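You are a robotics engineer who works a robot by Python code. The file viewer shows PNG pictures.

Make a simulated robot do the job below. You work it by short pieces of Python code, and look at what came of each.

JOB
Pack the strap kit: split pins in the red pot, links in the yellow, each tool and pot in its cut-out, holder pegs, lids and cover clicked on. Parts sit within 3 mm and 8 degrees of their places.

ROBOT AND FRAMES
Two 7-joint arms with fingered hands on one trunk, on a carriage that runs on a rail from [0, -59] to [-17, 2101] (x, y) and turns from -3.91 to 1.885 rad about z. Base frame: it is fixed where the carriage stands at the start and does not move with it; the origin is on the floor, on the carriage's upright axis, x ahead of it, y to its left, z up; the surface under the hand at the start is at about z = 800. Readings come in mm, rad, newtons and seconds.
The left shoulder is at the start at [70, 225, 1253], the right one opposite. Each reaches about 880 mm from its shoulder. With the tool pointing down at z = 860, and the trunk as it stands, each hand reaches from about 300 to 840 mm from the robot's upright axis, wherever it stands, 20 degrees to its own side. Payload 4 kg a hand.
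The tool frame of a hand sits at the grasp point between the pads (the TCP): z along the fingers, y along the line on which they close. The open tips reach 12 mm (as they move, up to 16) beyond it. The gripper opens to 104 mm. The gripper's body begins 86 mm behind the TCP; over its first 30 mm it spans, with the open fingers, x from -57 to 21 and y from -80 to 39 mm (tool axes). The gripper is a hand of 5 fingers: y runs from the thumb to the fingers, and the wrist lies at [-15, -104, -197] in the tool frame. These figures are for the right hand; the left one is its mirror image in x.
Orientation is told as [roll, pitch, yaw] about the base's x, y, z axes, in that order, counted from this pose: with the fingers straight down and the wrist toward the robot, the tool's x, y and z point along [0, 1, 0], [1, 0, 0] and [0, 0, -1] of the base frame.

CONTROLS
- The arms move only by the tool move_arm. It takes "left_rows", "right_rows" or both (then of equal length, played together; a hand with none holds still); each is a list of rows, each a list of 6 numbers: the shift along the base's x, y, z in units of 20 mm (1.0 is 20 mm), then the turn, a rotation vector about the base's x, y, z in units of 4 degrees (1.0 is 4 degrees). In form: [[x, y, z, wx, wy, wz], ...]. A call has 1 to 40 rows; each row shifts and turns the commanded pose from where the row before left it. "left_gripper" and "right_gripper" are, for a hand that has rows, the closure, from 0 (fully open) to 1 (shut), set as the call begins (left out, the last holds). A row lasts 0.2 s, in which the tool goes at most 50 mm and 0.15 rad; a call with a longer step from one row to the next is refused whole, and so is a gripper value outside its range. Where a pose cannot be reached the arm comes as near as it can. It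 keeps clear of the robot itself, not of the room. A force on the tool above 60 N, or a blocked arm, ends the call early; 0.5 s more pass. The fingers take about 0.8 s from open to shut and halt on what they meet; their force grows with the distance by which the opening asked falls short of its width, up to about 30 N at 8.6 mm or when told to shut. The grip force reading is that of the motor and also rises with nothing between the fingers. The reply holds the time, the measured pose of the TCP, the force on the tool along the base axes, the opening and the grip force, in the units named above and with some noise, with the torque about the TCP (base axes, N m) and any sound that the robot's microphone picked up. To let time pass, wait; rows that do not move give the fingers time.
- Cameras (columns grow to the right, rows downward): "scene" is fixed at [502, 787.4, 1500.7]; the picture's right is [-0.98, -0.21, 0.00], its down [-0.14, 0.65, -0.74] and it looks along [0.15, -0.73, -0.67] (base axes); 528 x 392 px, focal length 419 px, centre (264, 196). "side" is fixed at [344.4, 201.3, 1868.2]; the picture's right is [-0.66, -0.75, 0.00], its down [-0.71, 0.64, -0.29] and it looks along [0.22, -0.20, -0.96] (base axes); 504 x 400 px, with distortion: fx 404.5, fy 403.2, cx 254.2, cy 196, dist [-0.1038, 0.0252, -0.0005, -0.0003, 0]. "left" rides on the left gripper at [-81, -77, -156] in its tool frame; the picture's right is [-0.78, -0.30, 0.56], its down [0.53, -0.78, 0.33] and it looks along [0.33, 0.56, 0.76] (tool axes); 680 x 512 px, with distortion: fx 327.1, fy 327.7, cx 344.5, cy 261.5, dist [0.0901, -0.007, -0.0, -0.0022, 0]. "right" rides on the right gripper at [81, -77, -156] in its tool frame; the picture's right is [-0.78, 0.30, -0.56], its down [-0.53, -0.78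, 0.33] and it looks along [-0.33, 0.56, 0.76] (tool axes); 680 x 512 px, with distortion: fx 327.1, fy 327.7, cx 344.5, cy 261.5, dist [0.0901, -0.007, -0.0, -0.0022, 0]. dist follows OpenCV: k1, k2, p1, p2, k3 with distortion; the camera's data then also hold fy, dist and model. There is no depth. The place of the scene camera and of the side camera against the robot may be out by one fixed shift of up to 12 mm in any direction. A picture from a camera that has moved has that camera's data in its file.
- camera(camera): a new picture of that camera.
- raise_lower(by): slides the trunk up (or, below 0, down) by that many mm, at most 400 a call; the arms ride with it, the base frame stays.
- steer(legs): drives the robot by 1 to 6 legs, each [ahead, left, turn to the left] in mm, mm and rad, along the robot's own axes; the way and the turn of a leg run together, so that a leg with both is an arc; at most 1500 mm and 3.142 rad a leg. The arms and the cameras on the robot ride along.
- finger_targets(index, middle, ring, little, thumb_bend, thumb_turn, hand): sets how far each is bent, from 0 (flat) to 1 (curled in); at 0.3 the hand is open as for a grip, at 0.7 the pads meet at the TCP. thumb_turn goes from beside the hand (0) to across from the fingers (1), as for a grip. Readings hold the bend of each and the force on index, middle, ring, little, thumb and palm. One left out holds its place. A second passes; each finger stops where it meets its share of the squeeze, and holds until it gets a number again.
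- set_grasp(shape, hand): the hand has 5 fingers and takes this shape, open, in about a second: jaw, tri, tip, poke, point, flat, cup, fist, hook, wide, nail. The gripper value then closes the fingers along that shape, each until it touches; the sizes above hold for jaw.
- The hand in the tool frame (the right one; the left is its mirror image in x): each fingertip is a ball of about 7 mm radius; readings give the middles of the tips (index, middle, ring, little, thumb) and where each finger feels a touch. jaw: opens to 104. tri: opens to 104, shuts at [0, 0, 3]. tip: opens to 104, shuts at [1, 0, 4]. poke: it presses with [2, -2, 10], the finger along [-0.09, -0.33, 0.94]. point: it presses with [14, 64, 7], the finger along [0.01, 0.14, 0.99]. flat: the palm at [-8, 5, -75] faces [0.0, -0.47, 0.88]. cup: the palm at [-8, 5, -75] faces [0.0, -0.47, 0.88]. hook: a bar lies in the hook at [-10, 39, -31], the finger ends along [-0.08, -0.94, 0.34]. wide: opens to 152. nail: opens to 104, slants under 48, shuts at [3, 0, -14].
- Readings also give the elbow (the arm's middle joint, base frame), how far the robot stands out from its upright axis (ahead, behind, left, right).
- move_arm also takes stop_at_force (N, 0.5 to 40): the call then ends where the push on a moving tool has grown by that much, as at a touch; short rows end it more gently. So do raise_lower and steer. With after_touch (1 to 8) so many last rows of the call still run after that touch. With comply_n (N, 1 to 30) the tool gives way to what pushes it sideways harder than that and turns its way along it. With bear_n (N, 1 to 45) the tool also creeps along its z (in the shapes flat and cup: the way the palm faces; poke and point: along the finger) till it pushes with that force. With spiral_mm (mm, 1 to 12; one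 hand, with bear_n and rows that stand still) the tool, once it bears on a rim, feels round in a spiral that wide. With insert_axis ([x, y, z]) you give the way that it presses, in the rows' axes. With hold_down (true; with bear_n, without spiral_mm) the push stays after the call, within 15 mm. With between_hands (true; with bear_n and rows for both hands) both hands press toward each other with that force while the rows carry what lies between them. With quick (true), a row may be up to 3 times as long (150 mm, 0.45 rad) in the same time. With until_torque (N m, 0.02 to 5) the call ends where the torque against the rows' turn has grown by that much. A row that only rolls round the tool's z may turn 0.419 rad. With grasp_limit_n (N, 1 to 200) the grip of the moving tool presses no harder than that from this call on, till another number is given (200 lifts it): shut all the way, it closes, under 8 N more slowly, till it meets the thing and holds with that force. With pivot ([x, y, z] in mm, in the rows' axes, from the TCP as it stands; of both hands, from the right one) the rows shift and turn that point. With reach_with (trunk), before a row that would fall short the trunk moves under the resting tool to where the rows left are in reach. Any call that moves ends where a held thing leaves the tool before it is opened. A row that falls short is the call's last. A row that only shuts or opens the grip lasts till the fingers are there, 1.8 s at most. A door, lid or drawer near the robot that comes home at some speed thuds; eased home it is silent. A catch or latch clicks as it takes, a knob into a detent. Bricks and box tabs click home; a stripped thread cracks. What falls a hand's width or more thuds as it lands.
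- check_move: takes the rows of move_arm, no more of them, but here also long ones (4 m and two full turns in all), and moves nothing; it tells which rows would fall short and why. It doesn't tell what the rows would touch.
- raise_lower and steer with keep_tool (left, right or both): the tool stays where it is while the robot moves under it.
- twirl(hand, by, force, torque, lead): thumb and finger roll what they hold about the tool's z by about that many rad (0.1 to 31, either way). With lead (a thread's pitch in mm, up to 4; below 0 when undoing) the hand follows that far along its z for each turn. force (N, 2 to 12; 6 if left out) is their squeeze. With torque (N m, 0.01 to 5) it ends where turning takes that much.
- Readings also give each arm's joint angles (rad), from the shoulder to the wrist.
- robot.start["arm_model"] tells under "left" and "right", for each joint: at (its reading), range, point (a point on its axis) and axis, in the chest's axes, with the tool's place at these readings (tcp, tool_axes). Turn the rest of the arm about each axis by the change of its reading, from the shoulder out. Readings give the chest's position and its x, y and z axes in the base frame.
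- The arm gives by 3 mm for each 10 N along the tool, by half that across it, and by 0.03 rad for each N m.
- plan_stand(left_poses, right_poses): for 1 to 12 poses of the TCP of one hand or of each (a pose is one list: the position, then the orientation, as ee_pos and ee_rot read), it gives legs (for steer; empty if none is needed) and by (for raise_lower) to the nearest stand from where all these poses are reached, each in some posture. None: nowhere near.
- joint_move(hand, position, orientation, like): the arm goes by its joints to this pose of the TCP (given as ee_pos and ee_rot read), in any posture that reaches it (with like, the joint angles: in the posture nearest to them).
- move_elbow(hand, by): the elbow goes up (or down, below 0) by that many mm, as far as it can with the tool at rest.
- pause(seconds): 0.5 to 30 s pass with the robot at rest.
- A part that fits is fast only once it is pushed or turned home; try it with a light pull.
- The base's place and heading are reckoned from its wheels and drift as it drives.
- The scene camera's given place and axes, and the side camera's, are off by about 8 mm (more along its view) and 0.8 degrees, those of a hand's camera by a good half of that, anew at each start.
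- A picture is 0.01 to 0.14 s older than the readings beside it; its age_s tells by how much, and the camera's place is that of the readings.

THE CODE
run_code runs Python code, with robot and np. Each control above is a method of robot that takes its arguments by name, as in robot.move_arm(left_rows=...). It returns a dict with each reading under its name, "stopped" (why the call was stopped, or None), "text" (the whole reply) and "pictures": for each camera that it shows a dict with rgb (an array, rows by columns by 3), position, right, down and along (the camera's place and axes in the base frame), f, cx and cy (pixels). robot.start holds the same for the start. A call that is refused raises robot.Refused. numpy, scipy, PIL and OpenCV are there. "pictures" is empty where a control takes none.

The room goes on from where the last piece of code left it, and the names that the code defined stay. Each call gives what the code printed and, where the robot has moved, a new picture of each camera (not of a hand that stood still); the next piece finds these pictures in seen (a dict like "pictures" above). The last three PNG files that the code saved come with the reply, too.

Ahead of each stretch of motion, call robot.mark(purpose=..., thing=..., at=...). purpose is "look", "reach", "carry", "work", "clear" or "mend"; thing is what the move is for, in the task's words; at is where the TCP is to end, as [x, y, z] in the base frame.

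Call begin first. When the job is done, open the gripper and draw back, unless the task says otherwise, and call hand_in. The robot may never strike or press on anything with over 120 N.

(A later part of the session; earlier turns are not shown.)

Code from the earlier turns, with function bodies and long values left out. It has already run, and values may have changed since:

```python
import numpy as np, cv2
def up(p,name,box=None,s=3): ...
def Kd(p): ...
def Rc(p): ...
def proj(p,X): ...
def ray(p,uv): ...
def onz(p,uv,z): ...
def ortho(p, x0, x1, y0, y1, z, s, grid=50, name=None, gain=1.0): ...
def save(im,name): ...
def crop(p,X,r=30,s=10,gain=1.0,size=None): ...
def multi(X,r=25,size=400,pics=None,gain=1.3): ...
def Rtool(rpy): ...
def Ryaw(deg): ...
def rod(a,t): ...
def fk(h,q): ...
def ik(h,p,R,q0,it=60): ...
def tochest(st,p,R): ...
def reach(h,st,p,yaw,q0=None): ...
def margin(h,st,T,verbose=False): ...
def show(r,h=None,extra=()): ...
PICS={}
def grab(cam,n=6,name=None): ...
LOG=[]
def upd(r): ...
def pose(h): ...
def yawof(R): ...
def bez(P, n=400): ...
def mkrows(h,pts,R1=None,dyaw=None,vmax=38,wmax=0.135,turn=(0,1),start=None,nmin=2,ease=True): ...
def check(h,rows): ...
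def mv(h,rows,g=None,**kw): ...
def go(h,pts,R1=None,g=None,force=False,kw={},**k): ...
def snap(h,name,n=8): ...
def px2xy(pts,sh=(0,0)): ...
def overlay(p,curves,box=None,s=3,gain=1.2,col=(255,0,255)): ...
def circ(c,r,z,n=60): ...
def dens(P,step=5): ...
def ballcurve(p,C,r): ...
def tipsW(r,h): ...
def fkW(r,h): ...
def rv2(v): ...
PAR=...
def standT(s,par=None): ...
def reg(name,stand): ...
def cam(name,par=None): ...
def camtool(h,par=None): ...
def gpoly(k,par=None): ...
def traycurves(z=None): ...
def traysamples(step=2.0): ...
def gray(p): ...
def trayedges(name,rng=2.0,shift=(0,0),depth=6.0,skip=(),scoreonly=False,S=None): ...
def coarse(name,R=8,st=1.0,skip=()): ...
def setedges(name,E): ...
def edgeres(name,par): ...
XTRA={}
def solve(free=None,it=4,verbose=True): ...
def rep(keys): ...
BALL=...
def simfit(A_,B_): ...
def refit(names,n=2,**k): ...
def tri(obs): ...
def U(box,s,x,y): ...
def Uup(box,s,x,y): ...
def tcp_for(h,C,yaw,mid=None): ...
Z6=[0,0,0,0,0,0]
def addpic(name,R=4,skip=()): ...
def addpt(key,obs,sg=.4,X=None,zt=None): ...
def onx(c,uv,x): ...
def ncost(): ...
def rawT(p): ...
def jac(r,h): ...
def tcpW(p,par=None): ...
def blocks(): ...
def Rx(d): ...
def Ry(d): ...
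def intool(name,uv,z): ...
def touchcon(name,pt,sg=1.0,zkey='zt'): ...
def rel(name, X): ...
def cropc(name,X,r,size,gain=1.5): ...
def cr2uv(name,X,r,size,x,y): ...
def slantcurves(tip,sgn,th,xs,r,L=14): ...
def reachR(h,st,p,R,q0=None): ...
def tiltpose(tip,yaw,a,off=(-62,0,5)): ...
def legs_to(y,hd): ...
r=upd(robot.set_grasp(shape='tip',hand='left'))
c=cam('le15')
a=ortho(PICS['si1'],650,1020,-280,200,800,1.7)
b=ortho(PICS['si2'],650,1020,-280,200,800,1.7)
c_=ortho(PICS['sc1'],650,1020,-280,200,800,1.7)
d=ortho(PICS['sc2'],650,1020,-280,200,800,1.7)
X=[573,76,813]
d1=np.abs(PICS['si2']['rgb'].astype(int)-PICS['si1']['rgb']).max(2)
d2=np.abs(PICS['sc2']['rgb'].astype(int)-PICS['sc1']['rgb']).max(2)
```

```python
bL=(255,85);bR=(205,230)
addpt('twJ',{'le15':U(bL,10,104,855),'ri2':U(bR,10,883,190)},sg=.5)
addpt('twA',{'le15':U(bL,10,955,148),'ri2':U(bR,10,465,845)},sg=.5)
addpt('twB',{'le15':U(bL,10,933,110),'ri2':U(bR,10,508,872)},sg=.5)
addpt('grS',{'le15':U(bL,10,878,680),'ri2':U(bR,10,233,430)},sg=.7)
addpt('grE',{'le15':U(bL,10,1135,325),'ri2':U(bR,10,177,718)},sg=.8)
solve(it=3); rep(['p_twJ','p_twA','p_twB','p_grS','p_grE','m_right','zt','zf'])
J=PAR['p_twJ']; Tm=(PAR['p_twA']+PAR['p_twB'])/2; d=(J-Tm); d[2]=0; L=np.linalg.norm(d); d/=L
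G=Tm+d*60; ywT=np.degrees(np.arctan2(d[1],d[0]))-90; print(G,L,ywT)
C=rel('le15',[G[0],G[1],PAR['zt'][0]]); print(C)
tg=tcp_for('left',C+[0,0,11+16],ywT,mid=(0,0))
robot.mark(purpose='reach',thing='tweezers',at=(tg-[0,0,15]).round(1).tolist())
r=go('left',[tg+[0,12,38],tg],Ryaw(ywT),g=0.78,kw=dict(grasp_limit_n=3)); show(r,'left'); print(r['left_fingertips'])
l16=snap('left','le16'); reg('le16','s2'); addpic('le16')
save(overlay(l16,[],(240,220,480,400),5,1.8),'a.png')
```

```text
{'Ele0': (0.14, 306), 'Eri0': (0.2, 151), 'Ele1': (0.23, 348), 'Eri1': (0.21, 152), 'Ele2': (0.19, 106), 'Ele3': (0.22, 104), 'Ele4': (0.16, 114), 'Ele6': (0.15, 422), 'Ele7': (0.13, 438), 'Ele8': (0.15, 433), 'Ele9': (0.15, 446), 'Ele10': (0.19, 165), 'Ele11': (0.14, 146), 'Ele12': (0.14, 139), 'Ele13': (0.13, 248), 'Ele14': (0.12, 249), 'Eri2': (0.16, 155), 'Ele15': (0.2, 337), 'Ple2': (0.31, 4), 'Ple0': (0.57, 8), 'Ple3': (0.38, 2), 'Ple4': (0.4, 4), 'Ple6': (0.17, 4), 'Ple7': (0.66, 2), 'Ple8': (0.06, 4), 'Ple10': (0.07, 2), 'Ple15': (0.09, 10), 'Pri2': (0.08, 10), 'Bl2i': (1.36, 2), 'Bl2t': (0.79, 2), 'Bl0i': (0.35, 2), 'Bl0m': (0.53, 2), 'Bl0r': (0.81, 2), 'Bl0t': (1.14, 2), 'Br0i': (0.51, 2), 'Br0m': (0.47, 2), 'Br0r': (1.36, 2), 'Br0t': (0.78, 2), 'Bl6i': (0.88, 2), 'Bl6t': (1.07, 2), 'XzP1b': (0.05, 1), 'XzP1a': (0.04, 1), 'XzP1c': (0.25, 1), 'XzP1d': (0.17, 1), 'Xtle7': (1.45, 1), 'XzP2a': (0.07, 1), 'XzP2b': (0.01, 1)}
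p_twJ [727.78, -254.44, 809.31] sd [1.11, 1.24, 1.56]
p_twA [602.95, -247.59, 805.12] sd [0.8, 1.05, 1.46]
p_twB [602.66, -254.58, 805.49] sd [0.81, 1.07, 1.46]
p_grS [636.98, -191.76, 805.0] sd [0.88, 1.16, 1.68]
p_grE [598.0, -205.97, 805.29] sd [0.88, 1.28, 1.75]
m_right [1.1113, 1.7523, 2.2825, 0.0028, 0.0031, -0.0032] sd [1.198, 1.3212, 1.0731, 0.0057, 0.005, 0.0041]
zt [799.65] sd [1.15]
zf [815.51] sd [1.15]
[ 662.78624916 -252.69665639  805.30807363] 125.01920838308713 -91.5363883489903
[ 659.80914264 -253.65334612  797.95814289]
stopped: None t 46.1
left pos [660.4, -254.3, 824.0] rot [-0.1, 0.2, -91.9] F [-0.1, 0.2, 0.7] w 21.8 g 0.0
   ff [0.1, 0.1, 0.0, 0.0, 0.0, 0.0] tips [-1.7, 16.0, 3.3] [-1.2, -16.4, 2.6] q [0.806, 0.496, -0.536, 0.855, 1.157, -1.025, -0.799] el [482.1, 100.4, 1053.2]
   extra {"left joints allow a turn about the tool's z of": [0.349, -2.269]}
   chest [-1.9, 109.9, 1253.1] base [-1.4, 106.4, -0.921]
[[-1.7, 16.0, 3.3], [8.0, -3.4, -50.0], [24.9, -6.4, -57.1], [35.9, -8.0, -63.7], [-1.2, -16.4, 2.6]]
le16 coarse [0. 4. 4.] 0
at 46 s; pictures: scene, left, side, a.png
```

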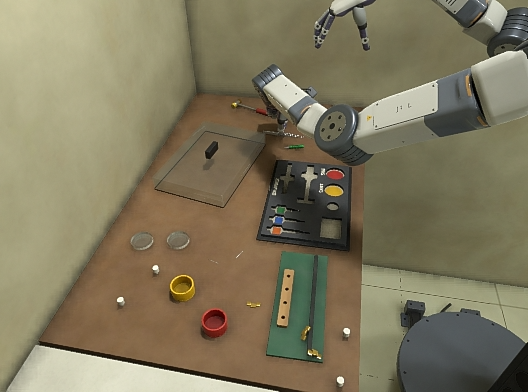

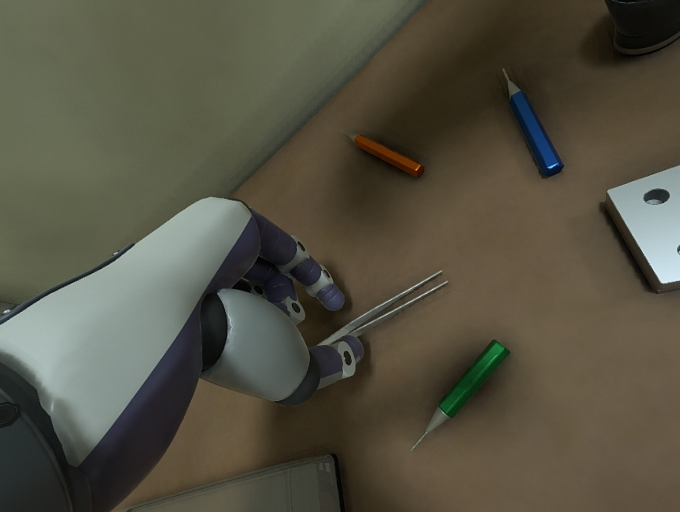

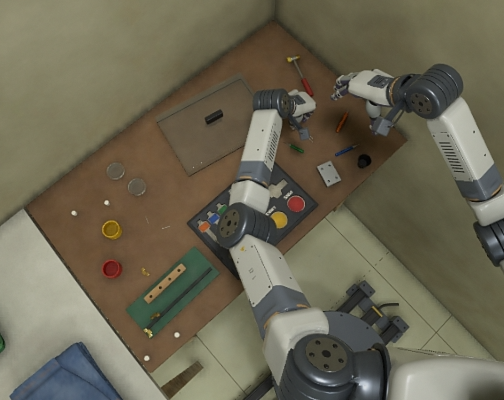

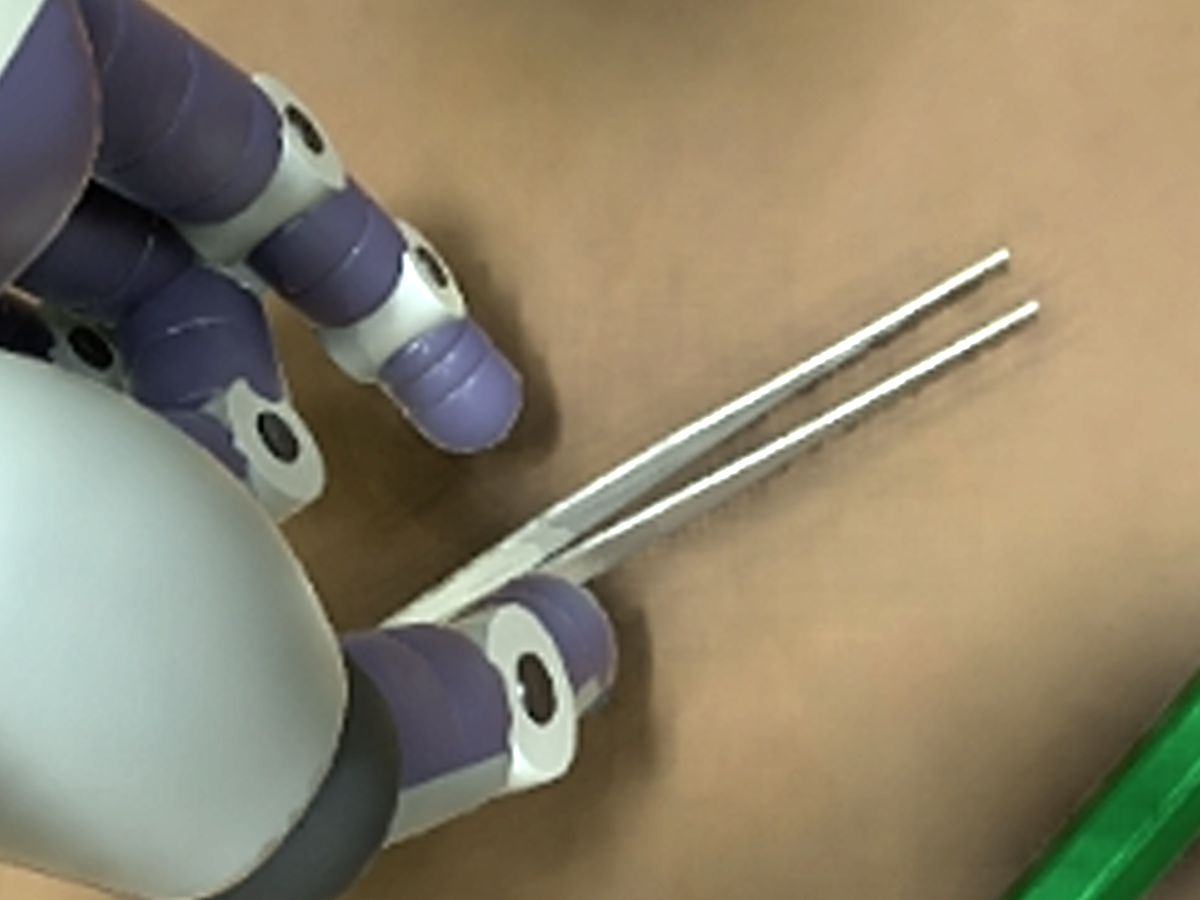

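```python
b5=(240,220)
addpt('twA',{'le16':U(b5,5,1038,305)},sg=.5); addpt('twB',{'le16':U(b5,5,1008,254)},sg=.5)
addpt('grS',{'le16':np.array([447.,411.])},sg=1.2); addpt('grE',{'le16':np.array([501.5,347.5])},sg=1.2)
F=l16['r']['left_fingertips']
BALL['l16i']=('left',F[0],U(b5,5,467,397),.8)
solve(it=3,verbose=False)
t,R=tcpW(PICS['le16']); pts={k:(R.T@(PAR['p_'+k]-t)).round(1) for k in ['twA','twB','twJ']}; print(pts,PAR['n_le16'].round(2),t[2]-PAR['zt'])
Tm=(pts['twA']+pts['twB'])/2; d=pts['twJ']-Tm; d[2]=0; d/=np.linalg.norm(d); G=Tm+d*60; dy=np.degrees(np.arctan2(d[1],d[0])); print(G,dy)
p0,Rs=pose('left'); tg=p0+Rs@np.array([G[0]+1.4,G[1]+.2,0]); tg[2]-=10
r=go('left',[tg],Ryaw(yawof(Rs)-dy),vmax=8)
r=mv('left',[[0,0,-.1,0,0,0]]*5,stop_at_force=2); show(r,'left')
l17=snap('left','le17'); reg('le17','s2')
save(overlay(l17,[],(240,220,480,400),5,1.8),'a.png')
```

```text
{'twA': array([-63.3,  -3.3,  21.4]), 'twB': array([-63.3,   3.6,  21. ]), 'twJ': array([61.6, -0. , 17.6])} [ 0.59 -0.19  0.18  0.   -0.   -0.  ] [26.99996662]
[-3.30004327  0.07794241 21.2       ] -0.06880995032074783
stopped: stopped in row 3 (left hand): the force on the tool changed by as much as was asked; the commanded pose now lies on the row's line, as far along as the tool got t 48.2
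left pos [659.5, -254.1, 812.8] rot [0.1, -0.4, -91.3] F [0.3, -0.4, 0.1] w 25.8 g 0.1
   ff [0.0, 0.0, 0.0, 0.0, 0.1, 0.0] tips [0.5, 18.1, 3.7] [0.5, -18.9, 1.7] q [0.789, 0.487, -0.531, 0.845, 1.155, -0.995, -0.806] el [478.5, 100.8, 1049.4]
   extra {"left joints allow a turn about the tool's z of": [0.349, -2.269], 'stopped in row 3 (left hand)': "the force on the tool changed by as much as was asked; the commanded pose now lies on the row's line, as far along as the tool got"}
   chest [-1.8, 109.8, 1253.0] base [-1.4, 106.4, -0.921]
at 48 s; pictures: scene, left, side, a.png
```

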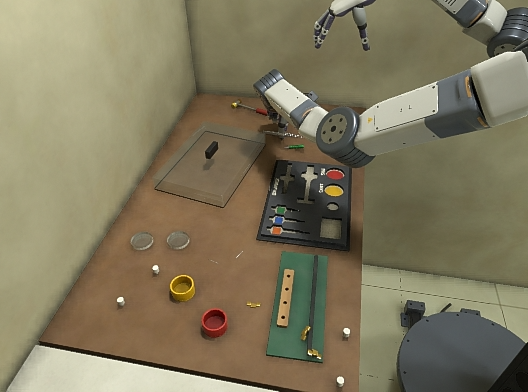

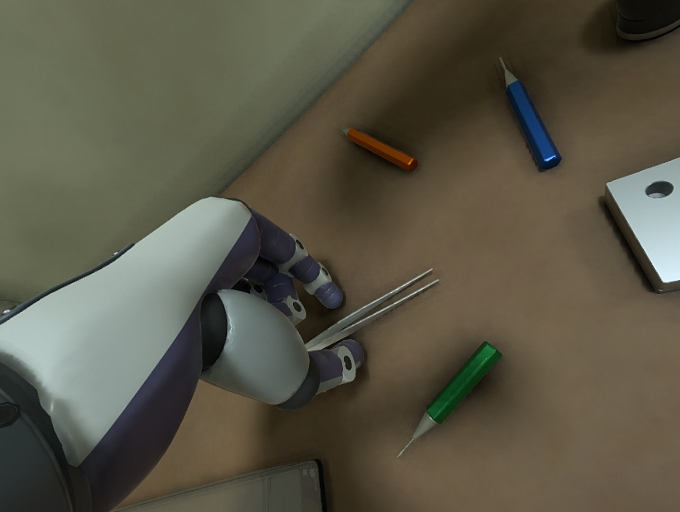

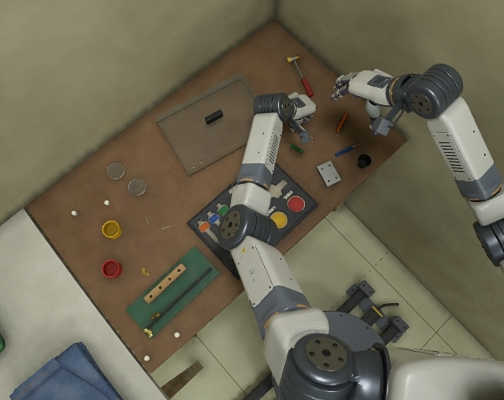

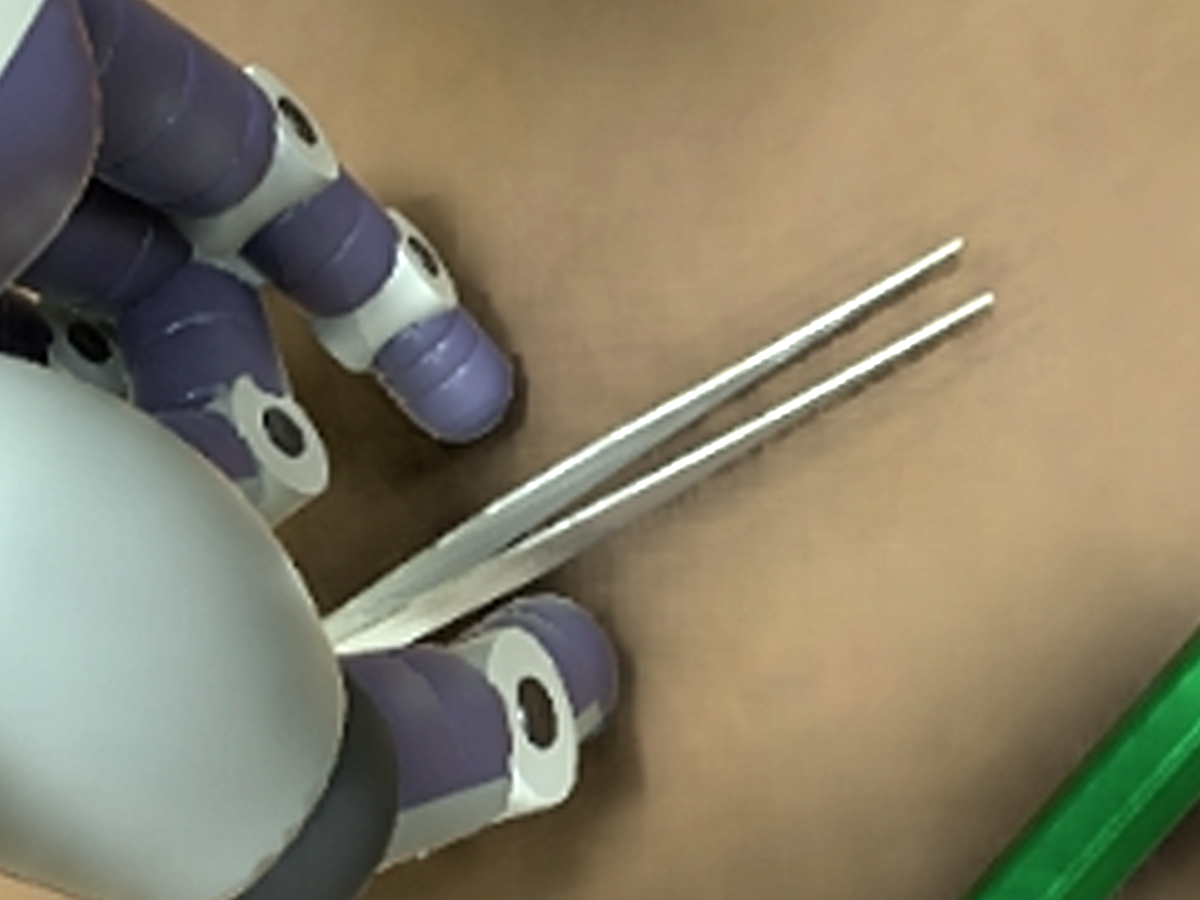

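```python
r=mv('left',[[0,0,-.03,0,0,0]]+[Z6]*5,g=1,grasp_limit_n=4); show(r,'left')
l18=snap('left','le18'); reg('le18','s2')
save(overlay(l18,[],(240,220,480,400),5,1.8),'a.png')
```

```text
stopped: None t 50.1
left pos [660.0, -253.9, 812.9] rot [0.1, -0.4, -91.3] F [0.4, -1.0, 2.9] w 0.0 g 4.0
   ff [6.1, 0.1, 0.1, 0.1, 7.5, 0.1] tips [-0.8, 5.1, 4.0] [-0.3, -10.2, 2.7] q [0.791, 0.487, -0.531, 0.841, 1.157, -0.993, -0.81] el [478.8, 99.5, 1049.4]
   extra {'left_mean force': [0.14, -0.11, 2.0], 'left_touch': [[-1.3, 0.4, 4.2], None, None, None, [-1.1, -6.0, 4.9]], 'right_mean force': [-0.21, 0.19, -0.06], "left joints allow a turn about the tool's z of": [0.349, -2.269]}
   chest [-2.1, 109.8, 1253.1] base [-1.4, 106.4, -0.921]
at 50 s; pictures: scene, left, side, a.png
```

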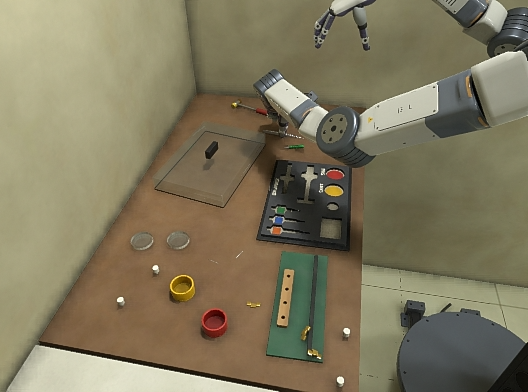

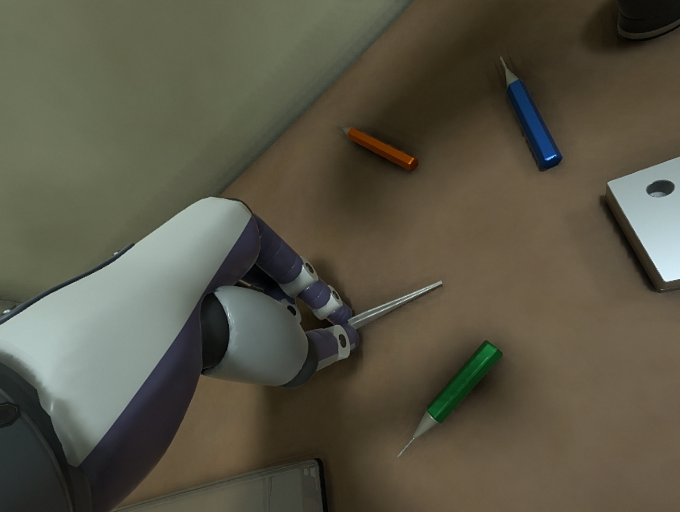

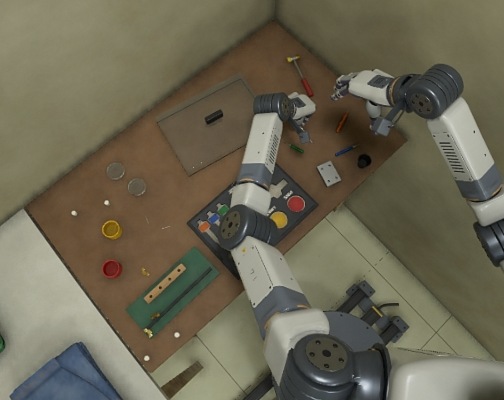

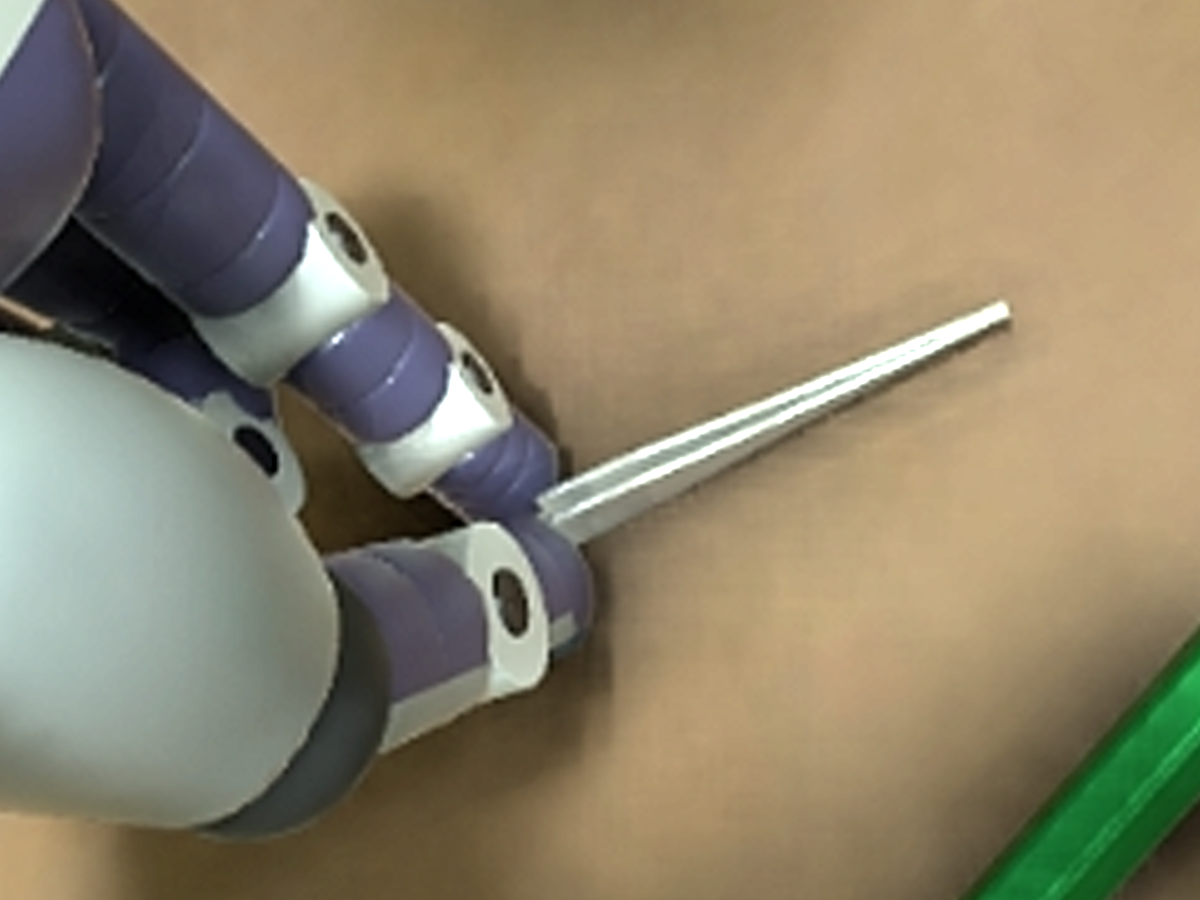

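```python
r=mv('left',[Z6]*6,g=0.905,bear_n=4); show(r,'left')
l19=snap('left','le19'); reg('le19','s2')
save(overlay(l19,[],(240,220,480,400),5,1.8),'a.png')
```

```text
stopped: None t 52.5
left pos [659.5, -254.5, 811.6] rot [0.2, -0.5, -91.3] F [-0.3, 0.1, 3.2] w 11.2 g 0.1
   ff [1.3, 0.0, 0.0, 0.1, 1.4, 0.1] tips [-0.9, 11.3, 4.0] [0.5, -13.3, 3.7] q [0.791, 0.485, -0.529, 0.84, 1.157, -0.991, -0.813] el [477.2, 99.2, 1048.8]
   extra {'left_mean force': [0.31, 0.31, 1.55], 'left_touch': [[-4.4, 12.8, 12.6], None, None, None, [-4.4, -15.9, 11.8]], 'right_mean force': [0.03, -0.04, -0.1], "left joints allow a turn about the tool's z of": [0.349, -2.269]}
   chest [-2.2, 110.2, 1253.1] base [-1.4, 106.4, -0.921]
at 52 s; pictures: scene, left, side, a.png
```

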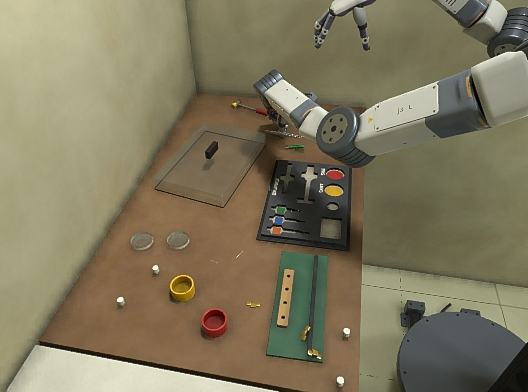

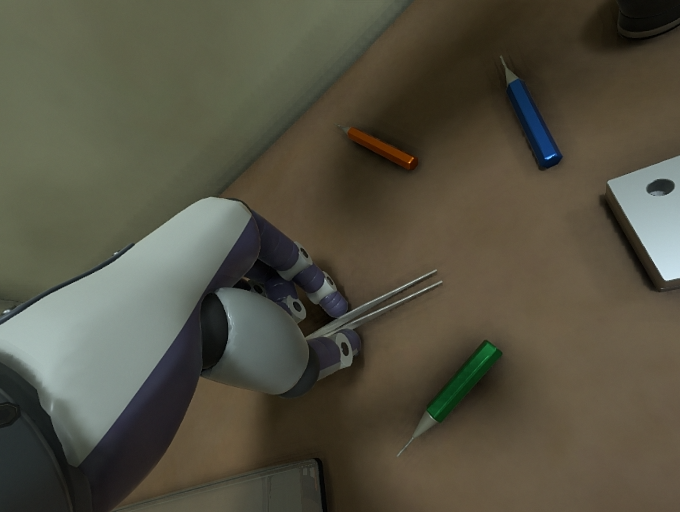

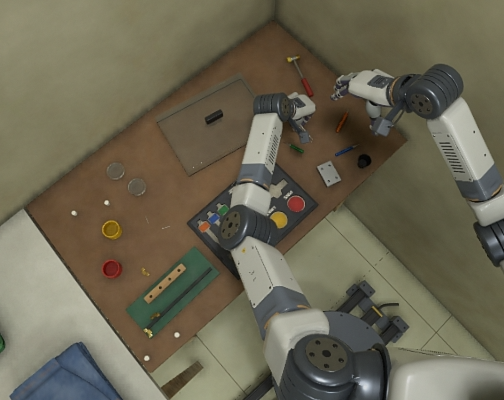

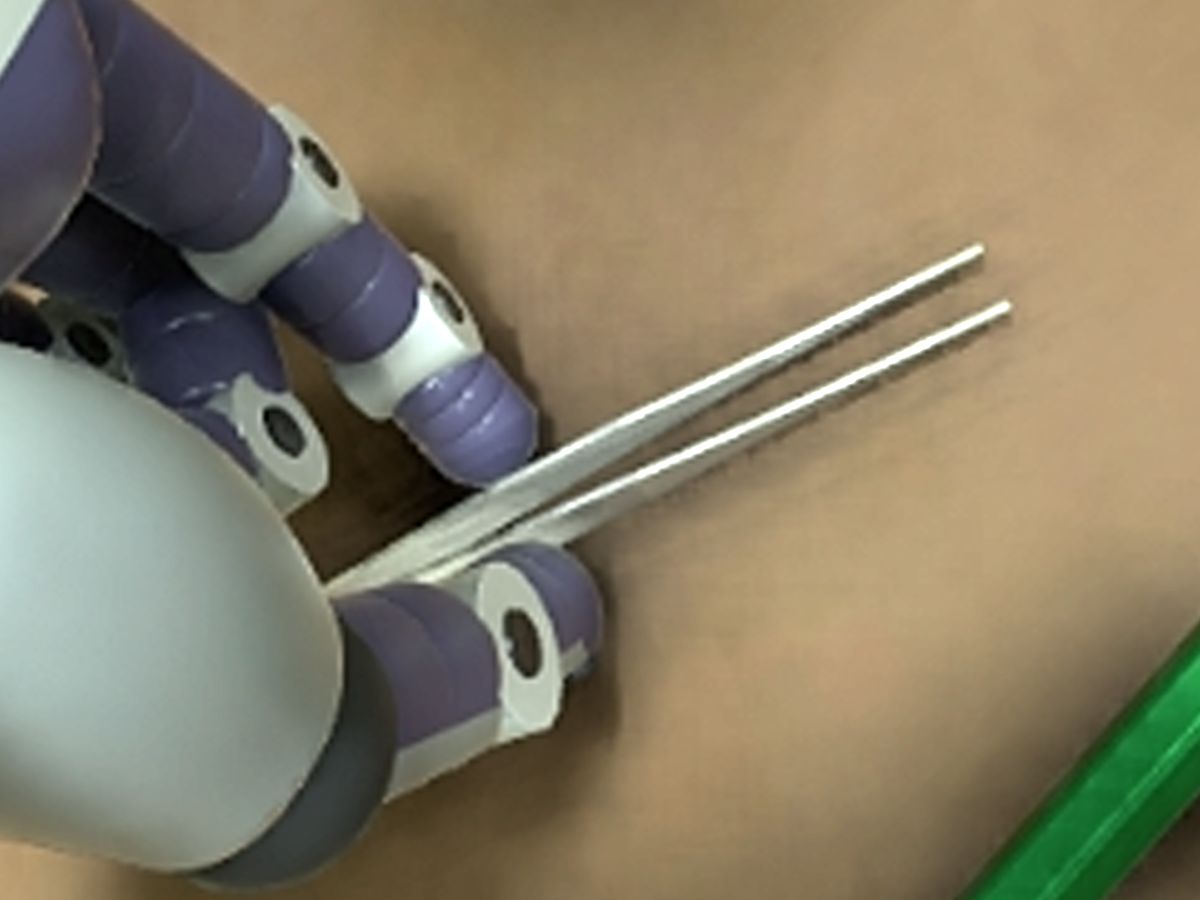

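```python
r=mv('left',[Z6]*4,g=0.945,bear_n=3); show(r,'left')
l20=snap('left','le20'); reg('le20','s2')
save(overlay(l20,[],(240,220,480,400),5,1.8),'a.png')
```

```text
stopped: None t 53.7
left pos [659.5, -254.6, 811.6] rot [0.2, -0.4, -91.3] F [-0.2, -0.4, 4.2] w 8.0 g 3.7
   ff [2.6, 0.1, 0.1, 0.0, 5.0, 0.0] tips [-1.4, 7.7, 2.7] [0.0, -7.7, 2.1] q [0.789, 0.485, -0.529, 0.838, 1.157, -0.991, -0.813] el [477.2, 99.2, 1048.8]
   extra {'left_mean force': [0.21, -0.26, 2.78], 'left_touch': [[-1.9, 3.4, 4.9], None, None, None, [-3.2, -7.9, 7.6]], 'right_mean force': [0.16, -0.02, 0.06], "left joints allow a turn about the tool's z of": [0.349, -2.269]}
   chest [-2.4, 110.2, 1253.1] base [-1.4, 106.4, -0.921]
at 54 s; pictures: scene, side, a.png
```

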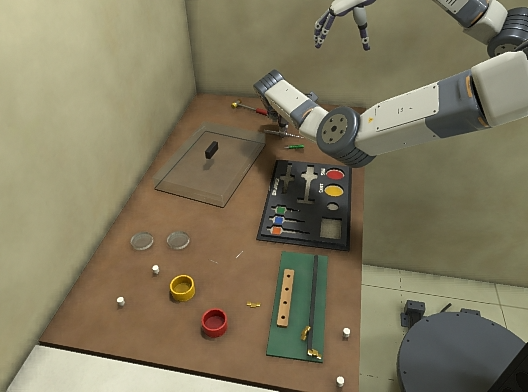

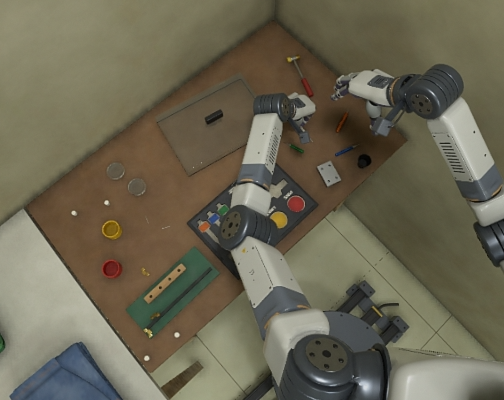

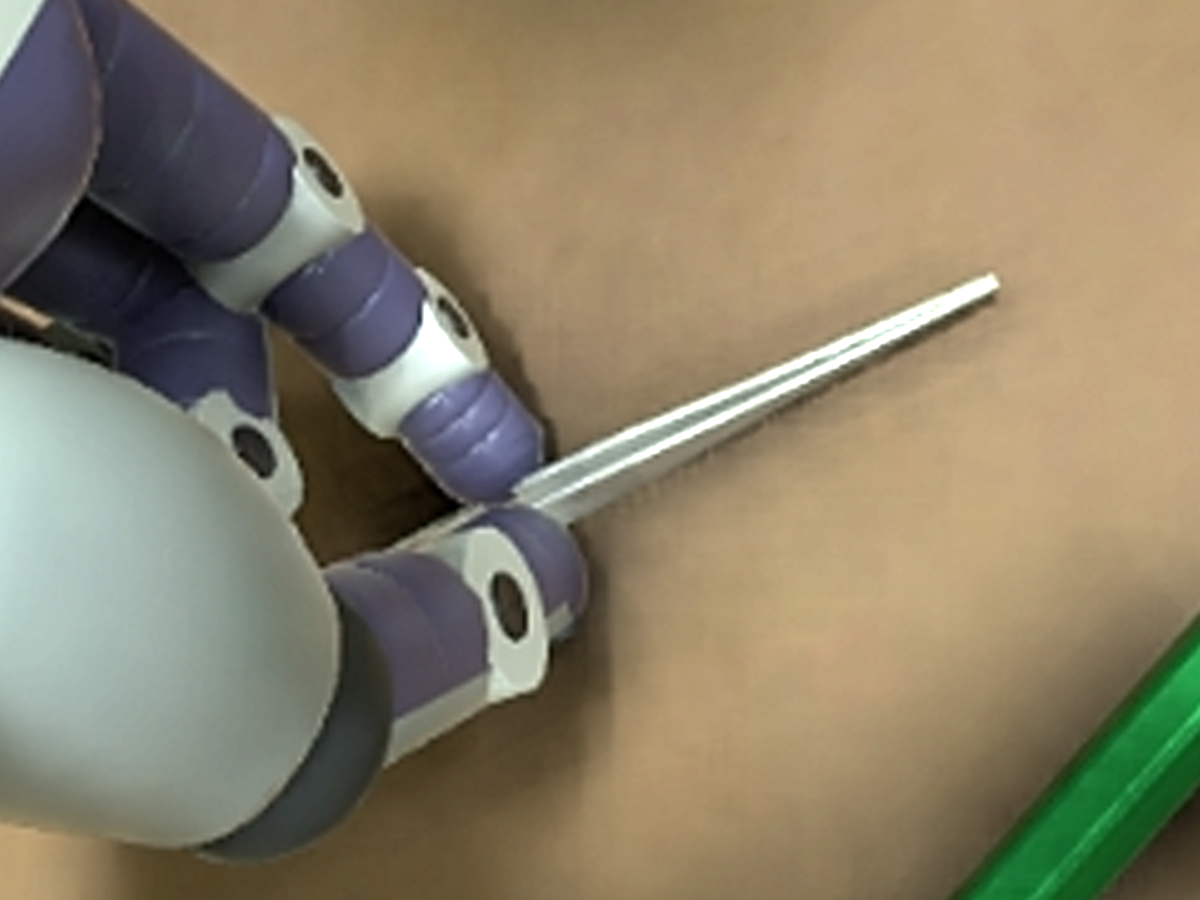

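```python
r=mv('left',[[0,0,.05,0,0,0]]+[Z6]*3,grasp_limit_n=1); show(r,'left')
l21=snap('left','le21'); reg('le21','s2')
save(overlay(l21,[],(240,220,480,400),5,1.8),'a.png')
```

```text
stopped: None t 54.9
left pos [659.4, -254.5, 811.7] rot [0.1, -0.4, -91.3] F [0.6, -1.1, 1.8] w 9.4 g 1.0
   ff [2.0, 0.0, 0.0, 0.0, 1.8, 0.1] tips [-1.1, 9.3, 2.9] [-0.4, -9.8, 1.6] q [0.789, 0.485, -0.529, 0.84, 1.157, -0.991, -0.812] el [476.8, 97.0, 1050.8]
   extra {'left_mean force': [0.33, 0.04, 2.69], 'left_touch': [[-3.0, 8.1, 9.6], None, None, None, [-3.0, -9.1, 9.0]], 'right_mean force': [-0.03, 0.23, 0.09], "left joints allow a turn about the tool's z of": [0.349, -2.269]}
   chest [-2.2, 110.0, 1253.1] base [-1.4, 106.4, -0.921]
at 55 s; pictures: scene, side, a.png
```

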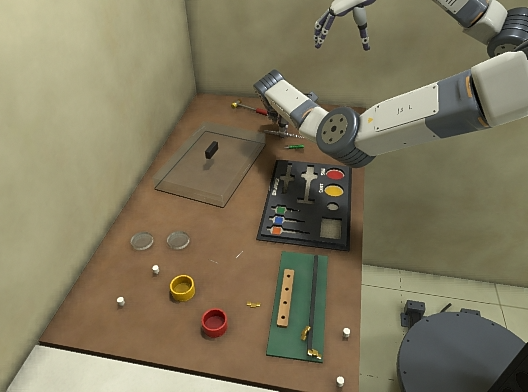

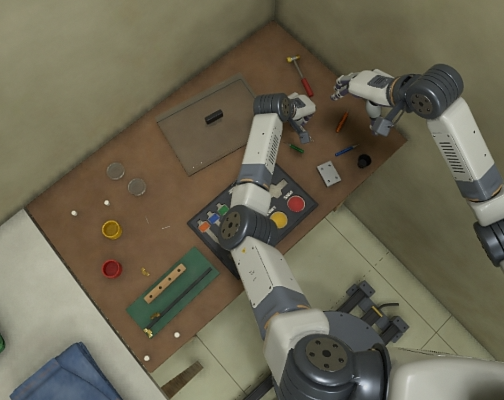

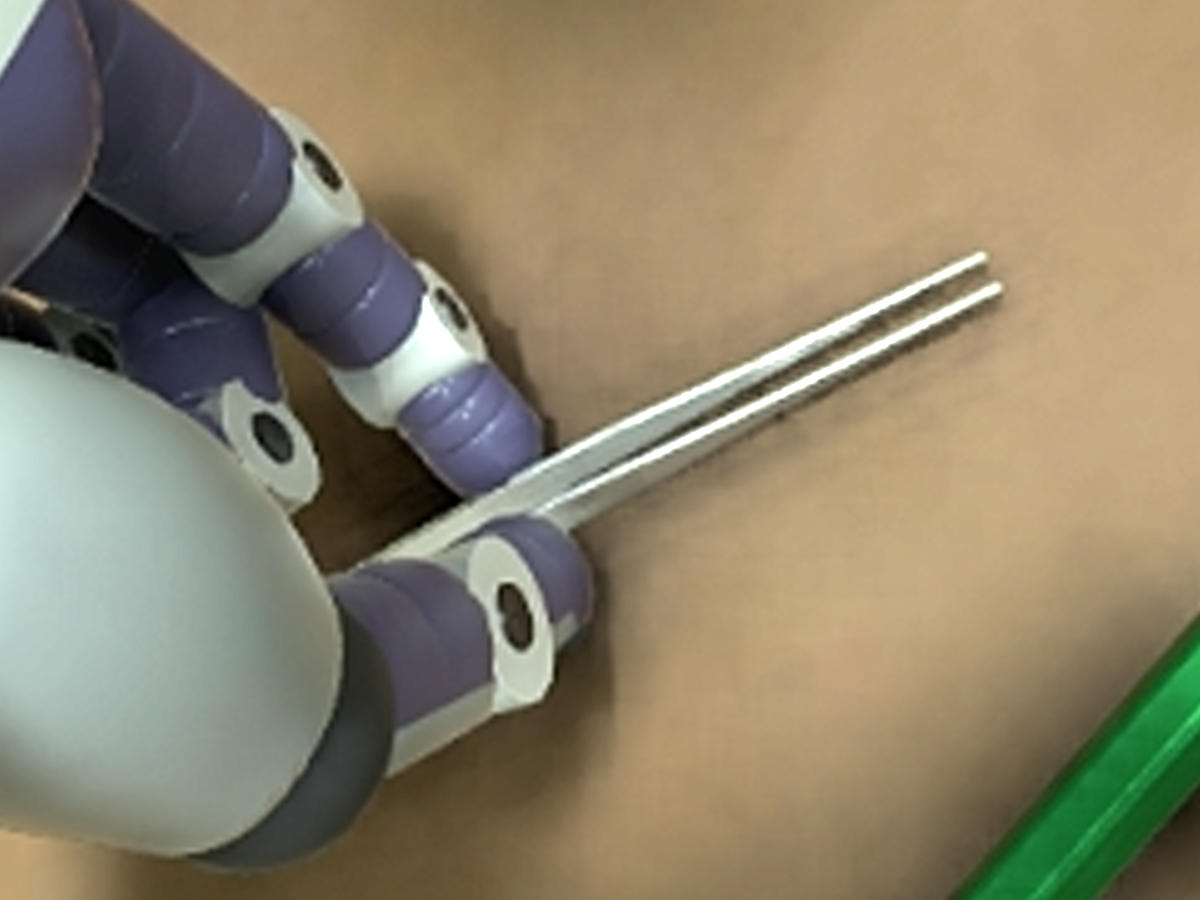

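```python
robot.mark(purpose='carry',thing='tweezers',at=[659,-254,824])
r=mv('left',[[0,0,.1,0,0,0],[0,0,.2,0,0,0],[0,0,.3,0,0,0]]); show(r,'left')
l22=snap('left','le22'); reg('le22','s2')
save(overlay(l22,[],(240,220,480,400),5,1.8),'a.png')
```

```text
stopped: None t 55.9
left pos [660.1, -253.9, 821.9] rot [0.2, -0.4, -91.3] F [-0.4, -0.4, -0.6] w 9.5 g 1.0
   ff [0.5, 0.0, 0.0, 0.1, 0.4, 0.1] tips [-1.1, 10.6, 3.0] [-0.4, -9.8, 1.6] q [0.791, 0.501, -0.529, 0.878, 1.15, -1.012, -0.782] el [481.3, 105.0, 1051.6]
   extra {'left_touch': [[-0.8, 3.3, 3.6], None, None, None, [-1.3, -3.3, 2.8]], "left joints allow a turn about the tool's z of": [0.349, -2.269]}
   chest [-1.9, 109.9, 1253.1] base [-1.4, 106.4, -0.921]
at 56 s; pictures: scene, left, side, a.png
```

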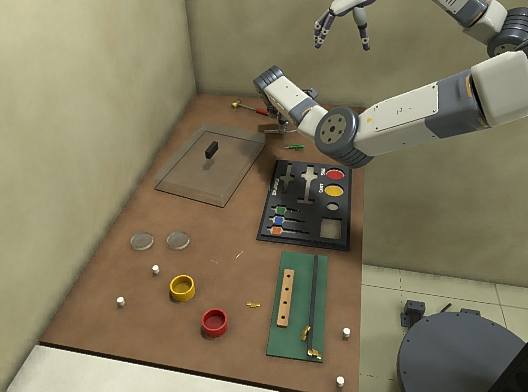

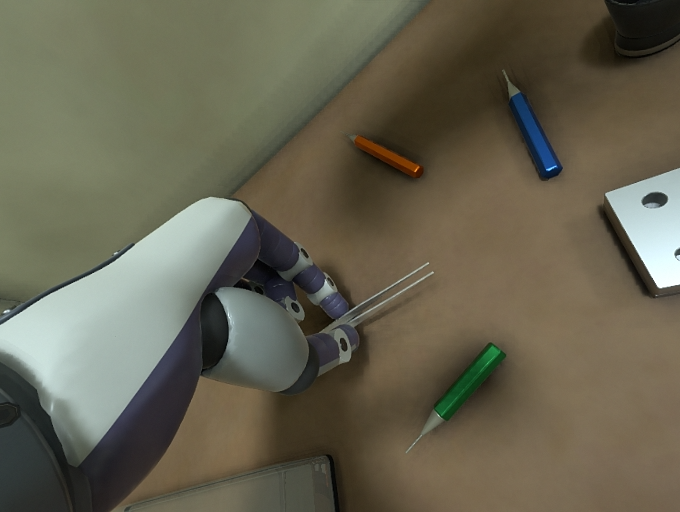

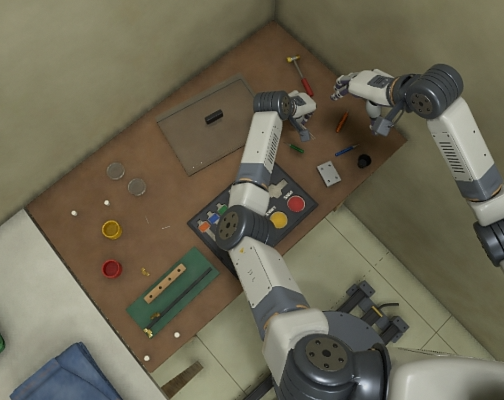

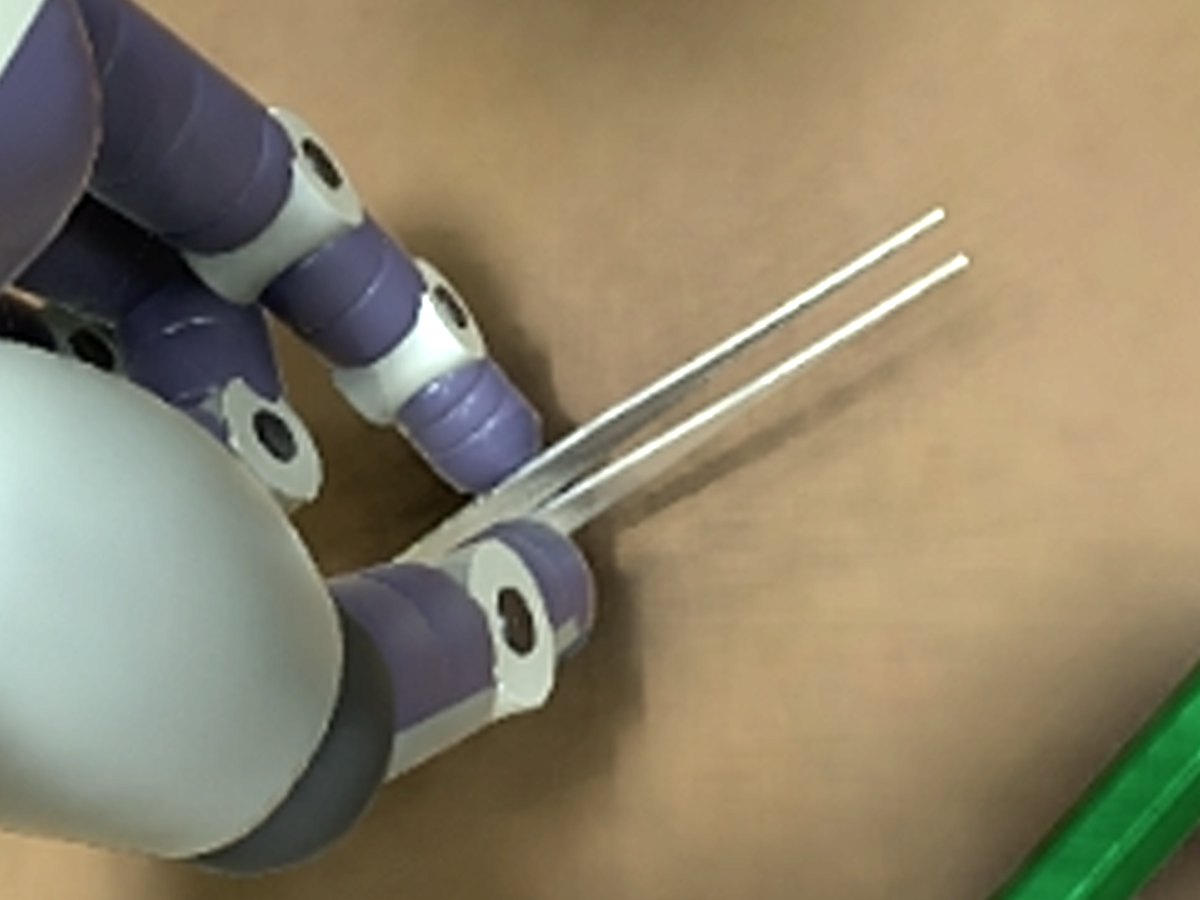

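```python
touchcon('le7',[-2,-17.4,-7.6],.7); touchcon('le11',[-3,-2,-7.6],.7); touchcon('le19',[-4.4,-1.5,12.2],.7)
addpt('grS',{'le19':np.array([433.5,417.])},sg=1.2); addpt('grE',{'le19':np.array([493.,348.])},sg=1.2)
robot.mark(purpose='mend',thing='tweezers',at=[681,-254,811.5])
r=mv('left',[[0,0,-.3,0,0,0],[0,0,-.15,0,0,0]])
r=mv('left',[Z6,Z6],g=0.86); show(r,'left')
l23=snap('left','le23'); reg('le23','s2')
solve(it=3,verbose=False); rep(['m_left','zt','zf','o_left']); print({k:XTRA[k][0](PAR).round(1) for k in XTRA if k[0]=='t'})
save(overlay(l23,[],(240,220,480,400),5,1.8),'a.png')
```

```text
stopped: None t 57.8
left pos [658.5, -254.4, 814.6] rot [0.1, -0.4, -91.3] F [0.8, 0.7, 1.3] w 12.2 g 0.1
   ff [0.0, 0.0, 0.0, 0.0, 0.1, 0.1] tips [0.4, 13.2, 4.5] [0.5, -15.2, 2.8] q [0.787, 0.489, -0.527, 0.852, 1.154, -0.997, -0.805] el [474.4, 100.5, 1050.8]
   extra {'left_mean force': [-0.12, -0.02, -0.15], 'right_mean force': [-0.2, -0.16, 0.16], "left joints allow a turn about the tool's z of": [0.349, -2.269]}
   chest [-1.9, 109.8, 1253.1] base [-1.4, 106.4, -0.921]
m_left [-4.9713, -2.369, 1.6078, 0.0013, -0.0027, -0.006] sd [0.6062, 0.5669, 0.6769, 0.0028, 0.0033, 0.0031]
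zt [801.12] sd [1.05]
zf [816.75] sd [1.09]
o_left [0.37, -0.18, 0.72, -0.0, 0.0, 0.0] sd [0.44, 0.46, 0.9, 0.0, 0.0, 0.0]
{'tle7': array([0.9]), 'tle11': array([1.]), 'tle19': array([0.5])}
at 58 s; pictures: scene, left, side, a.png
```

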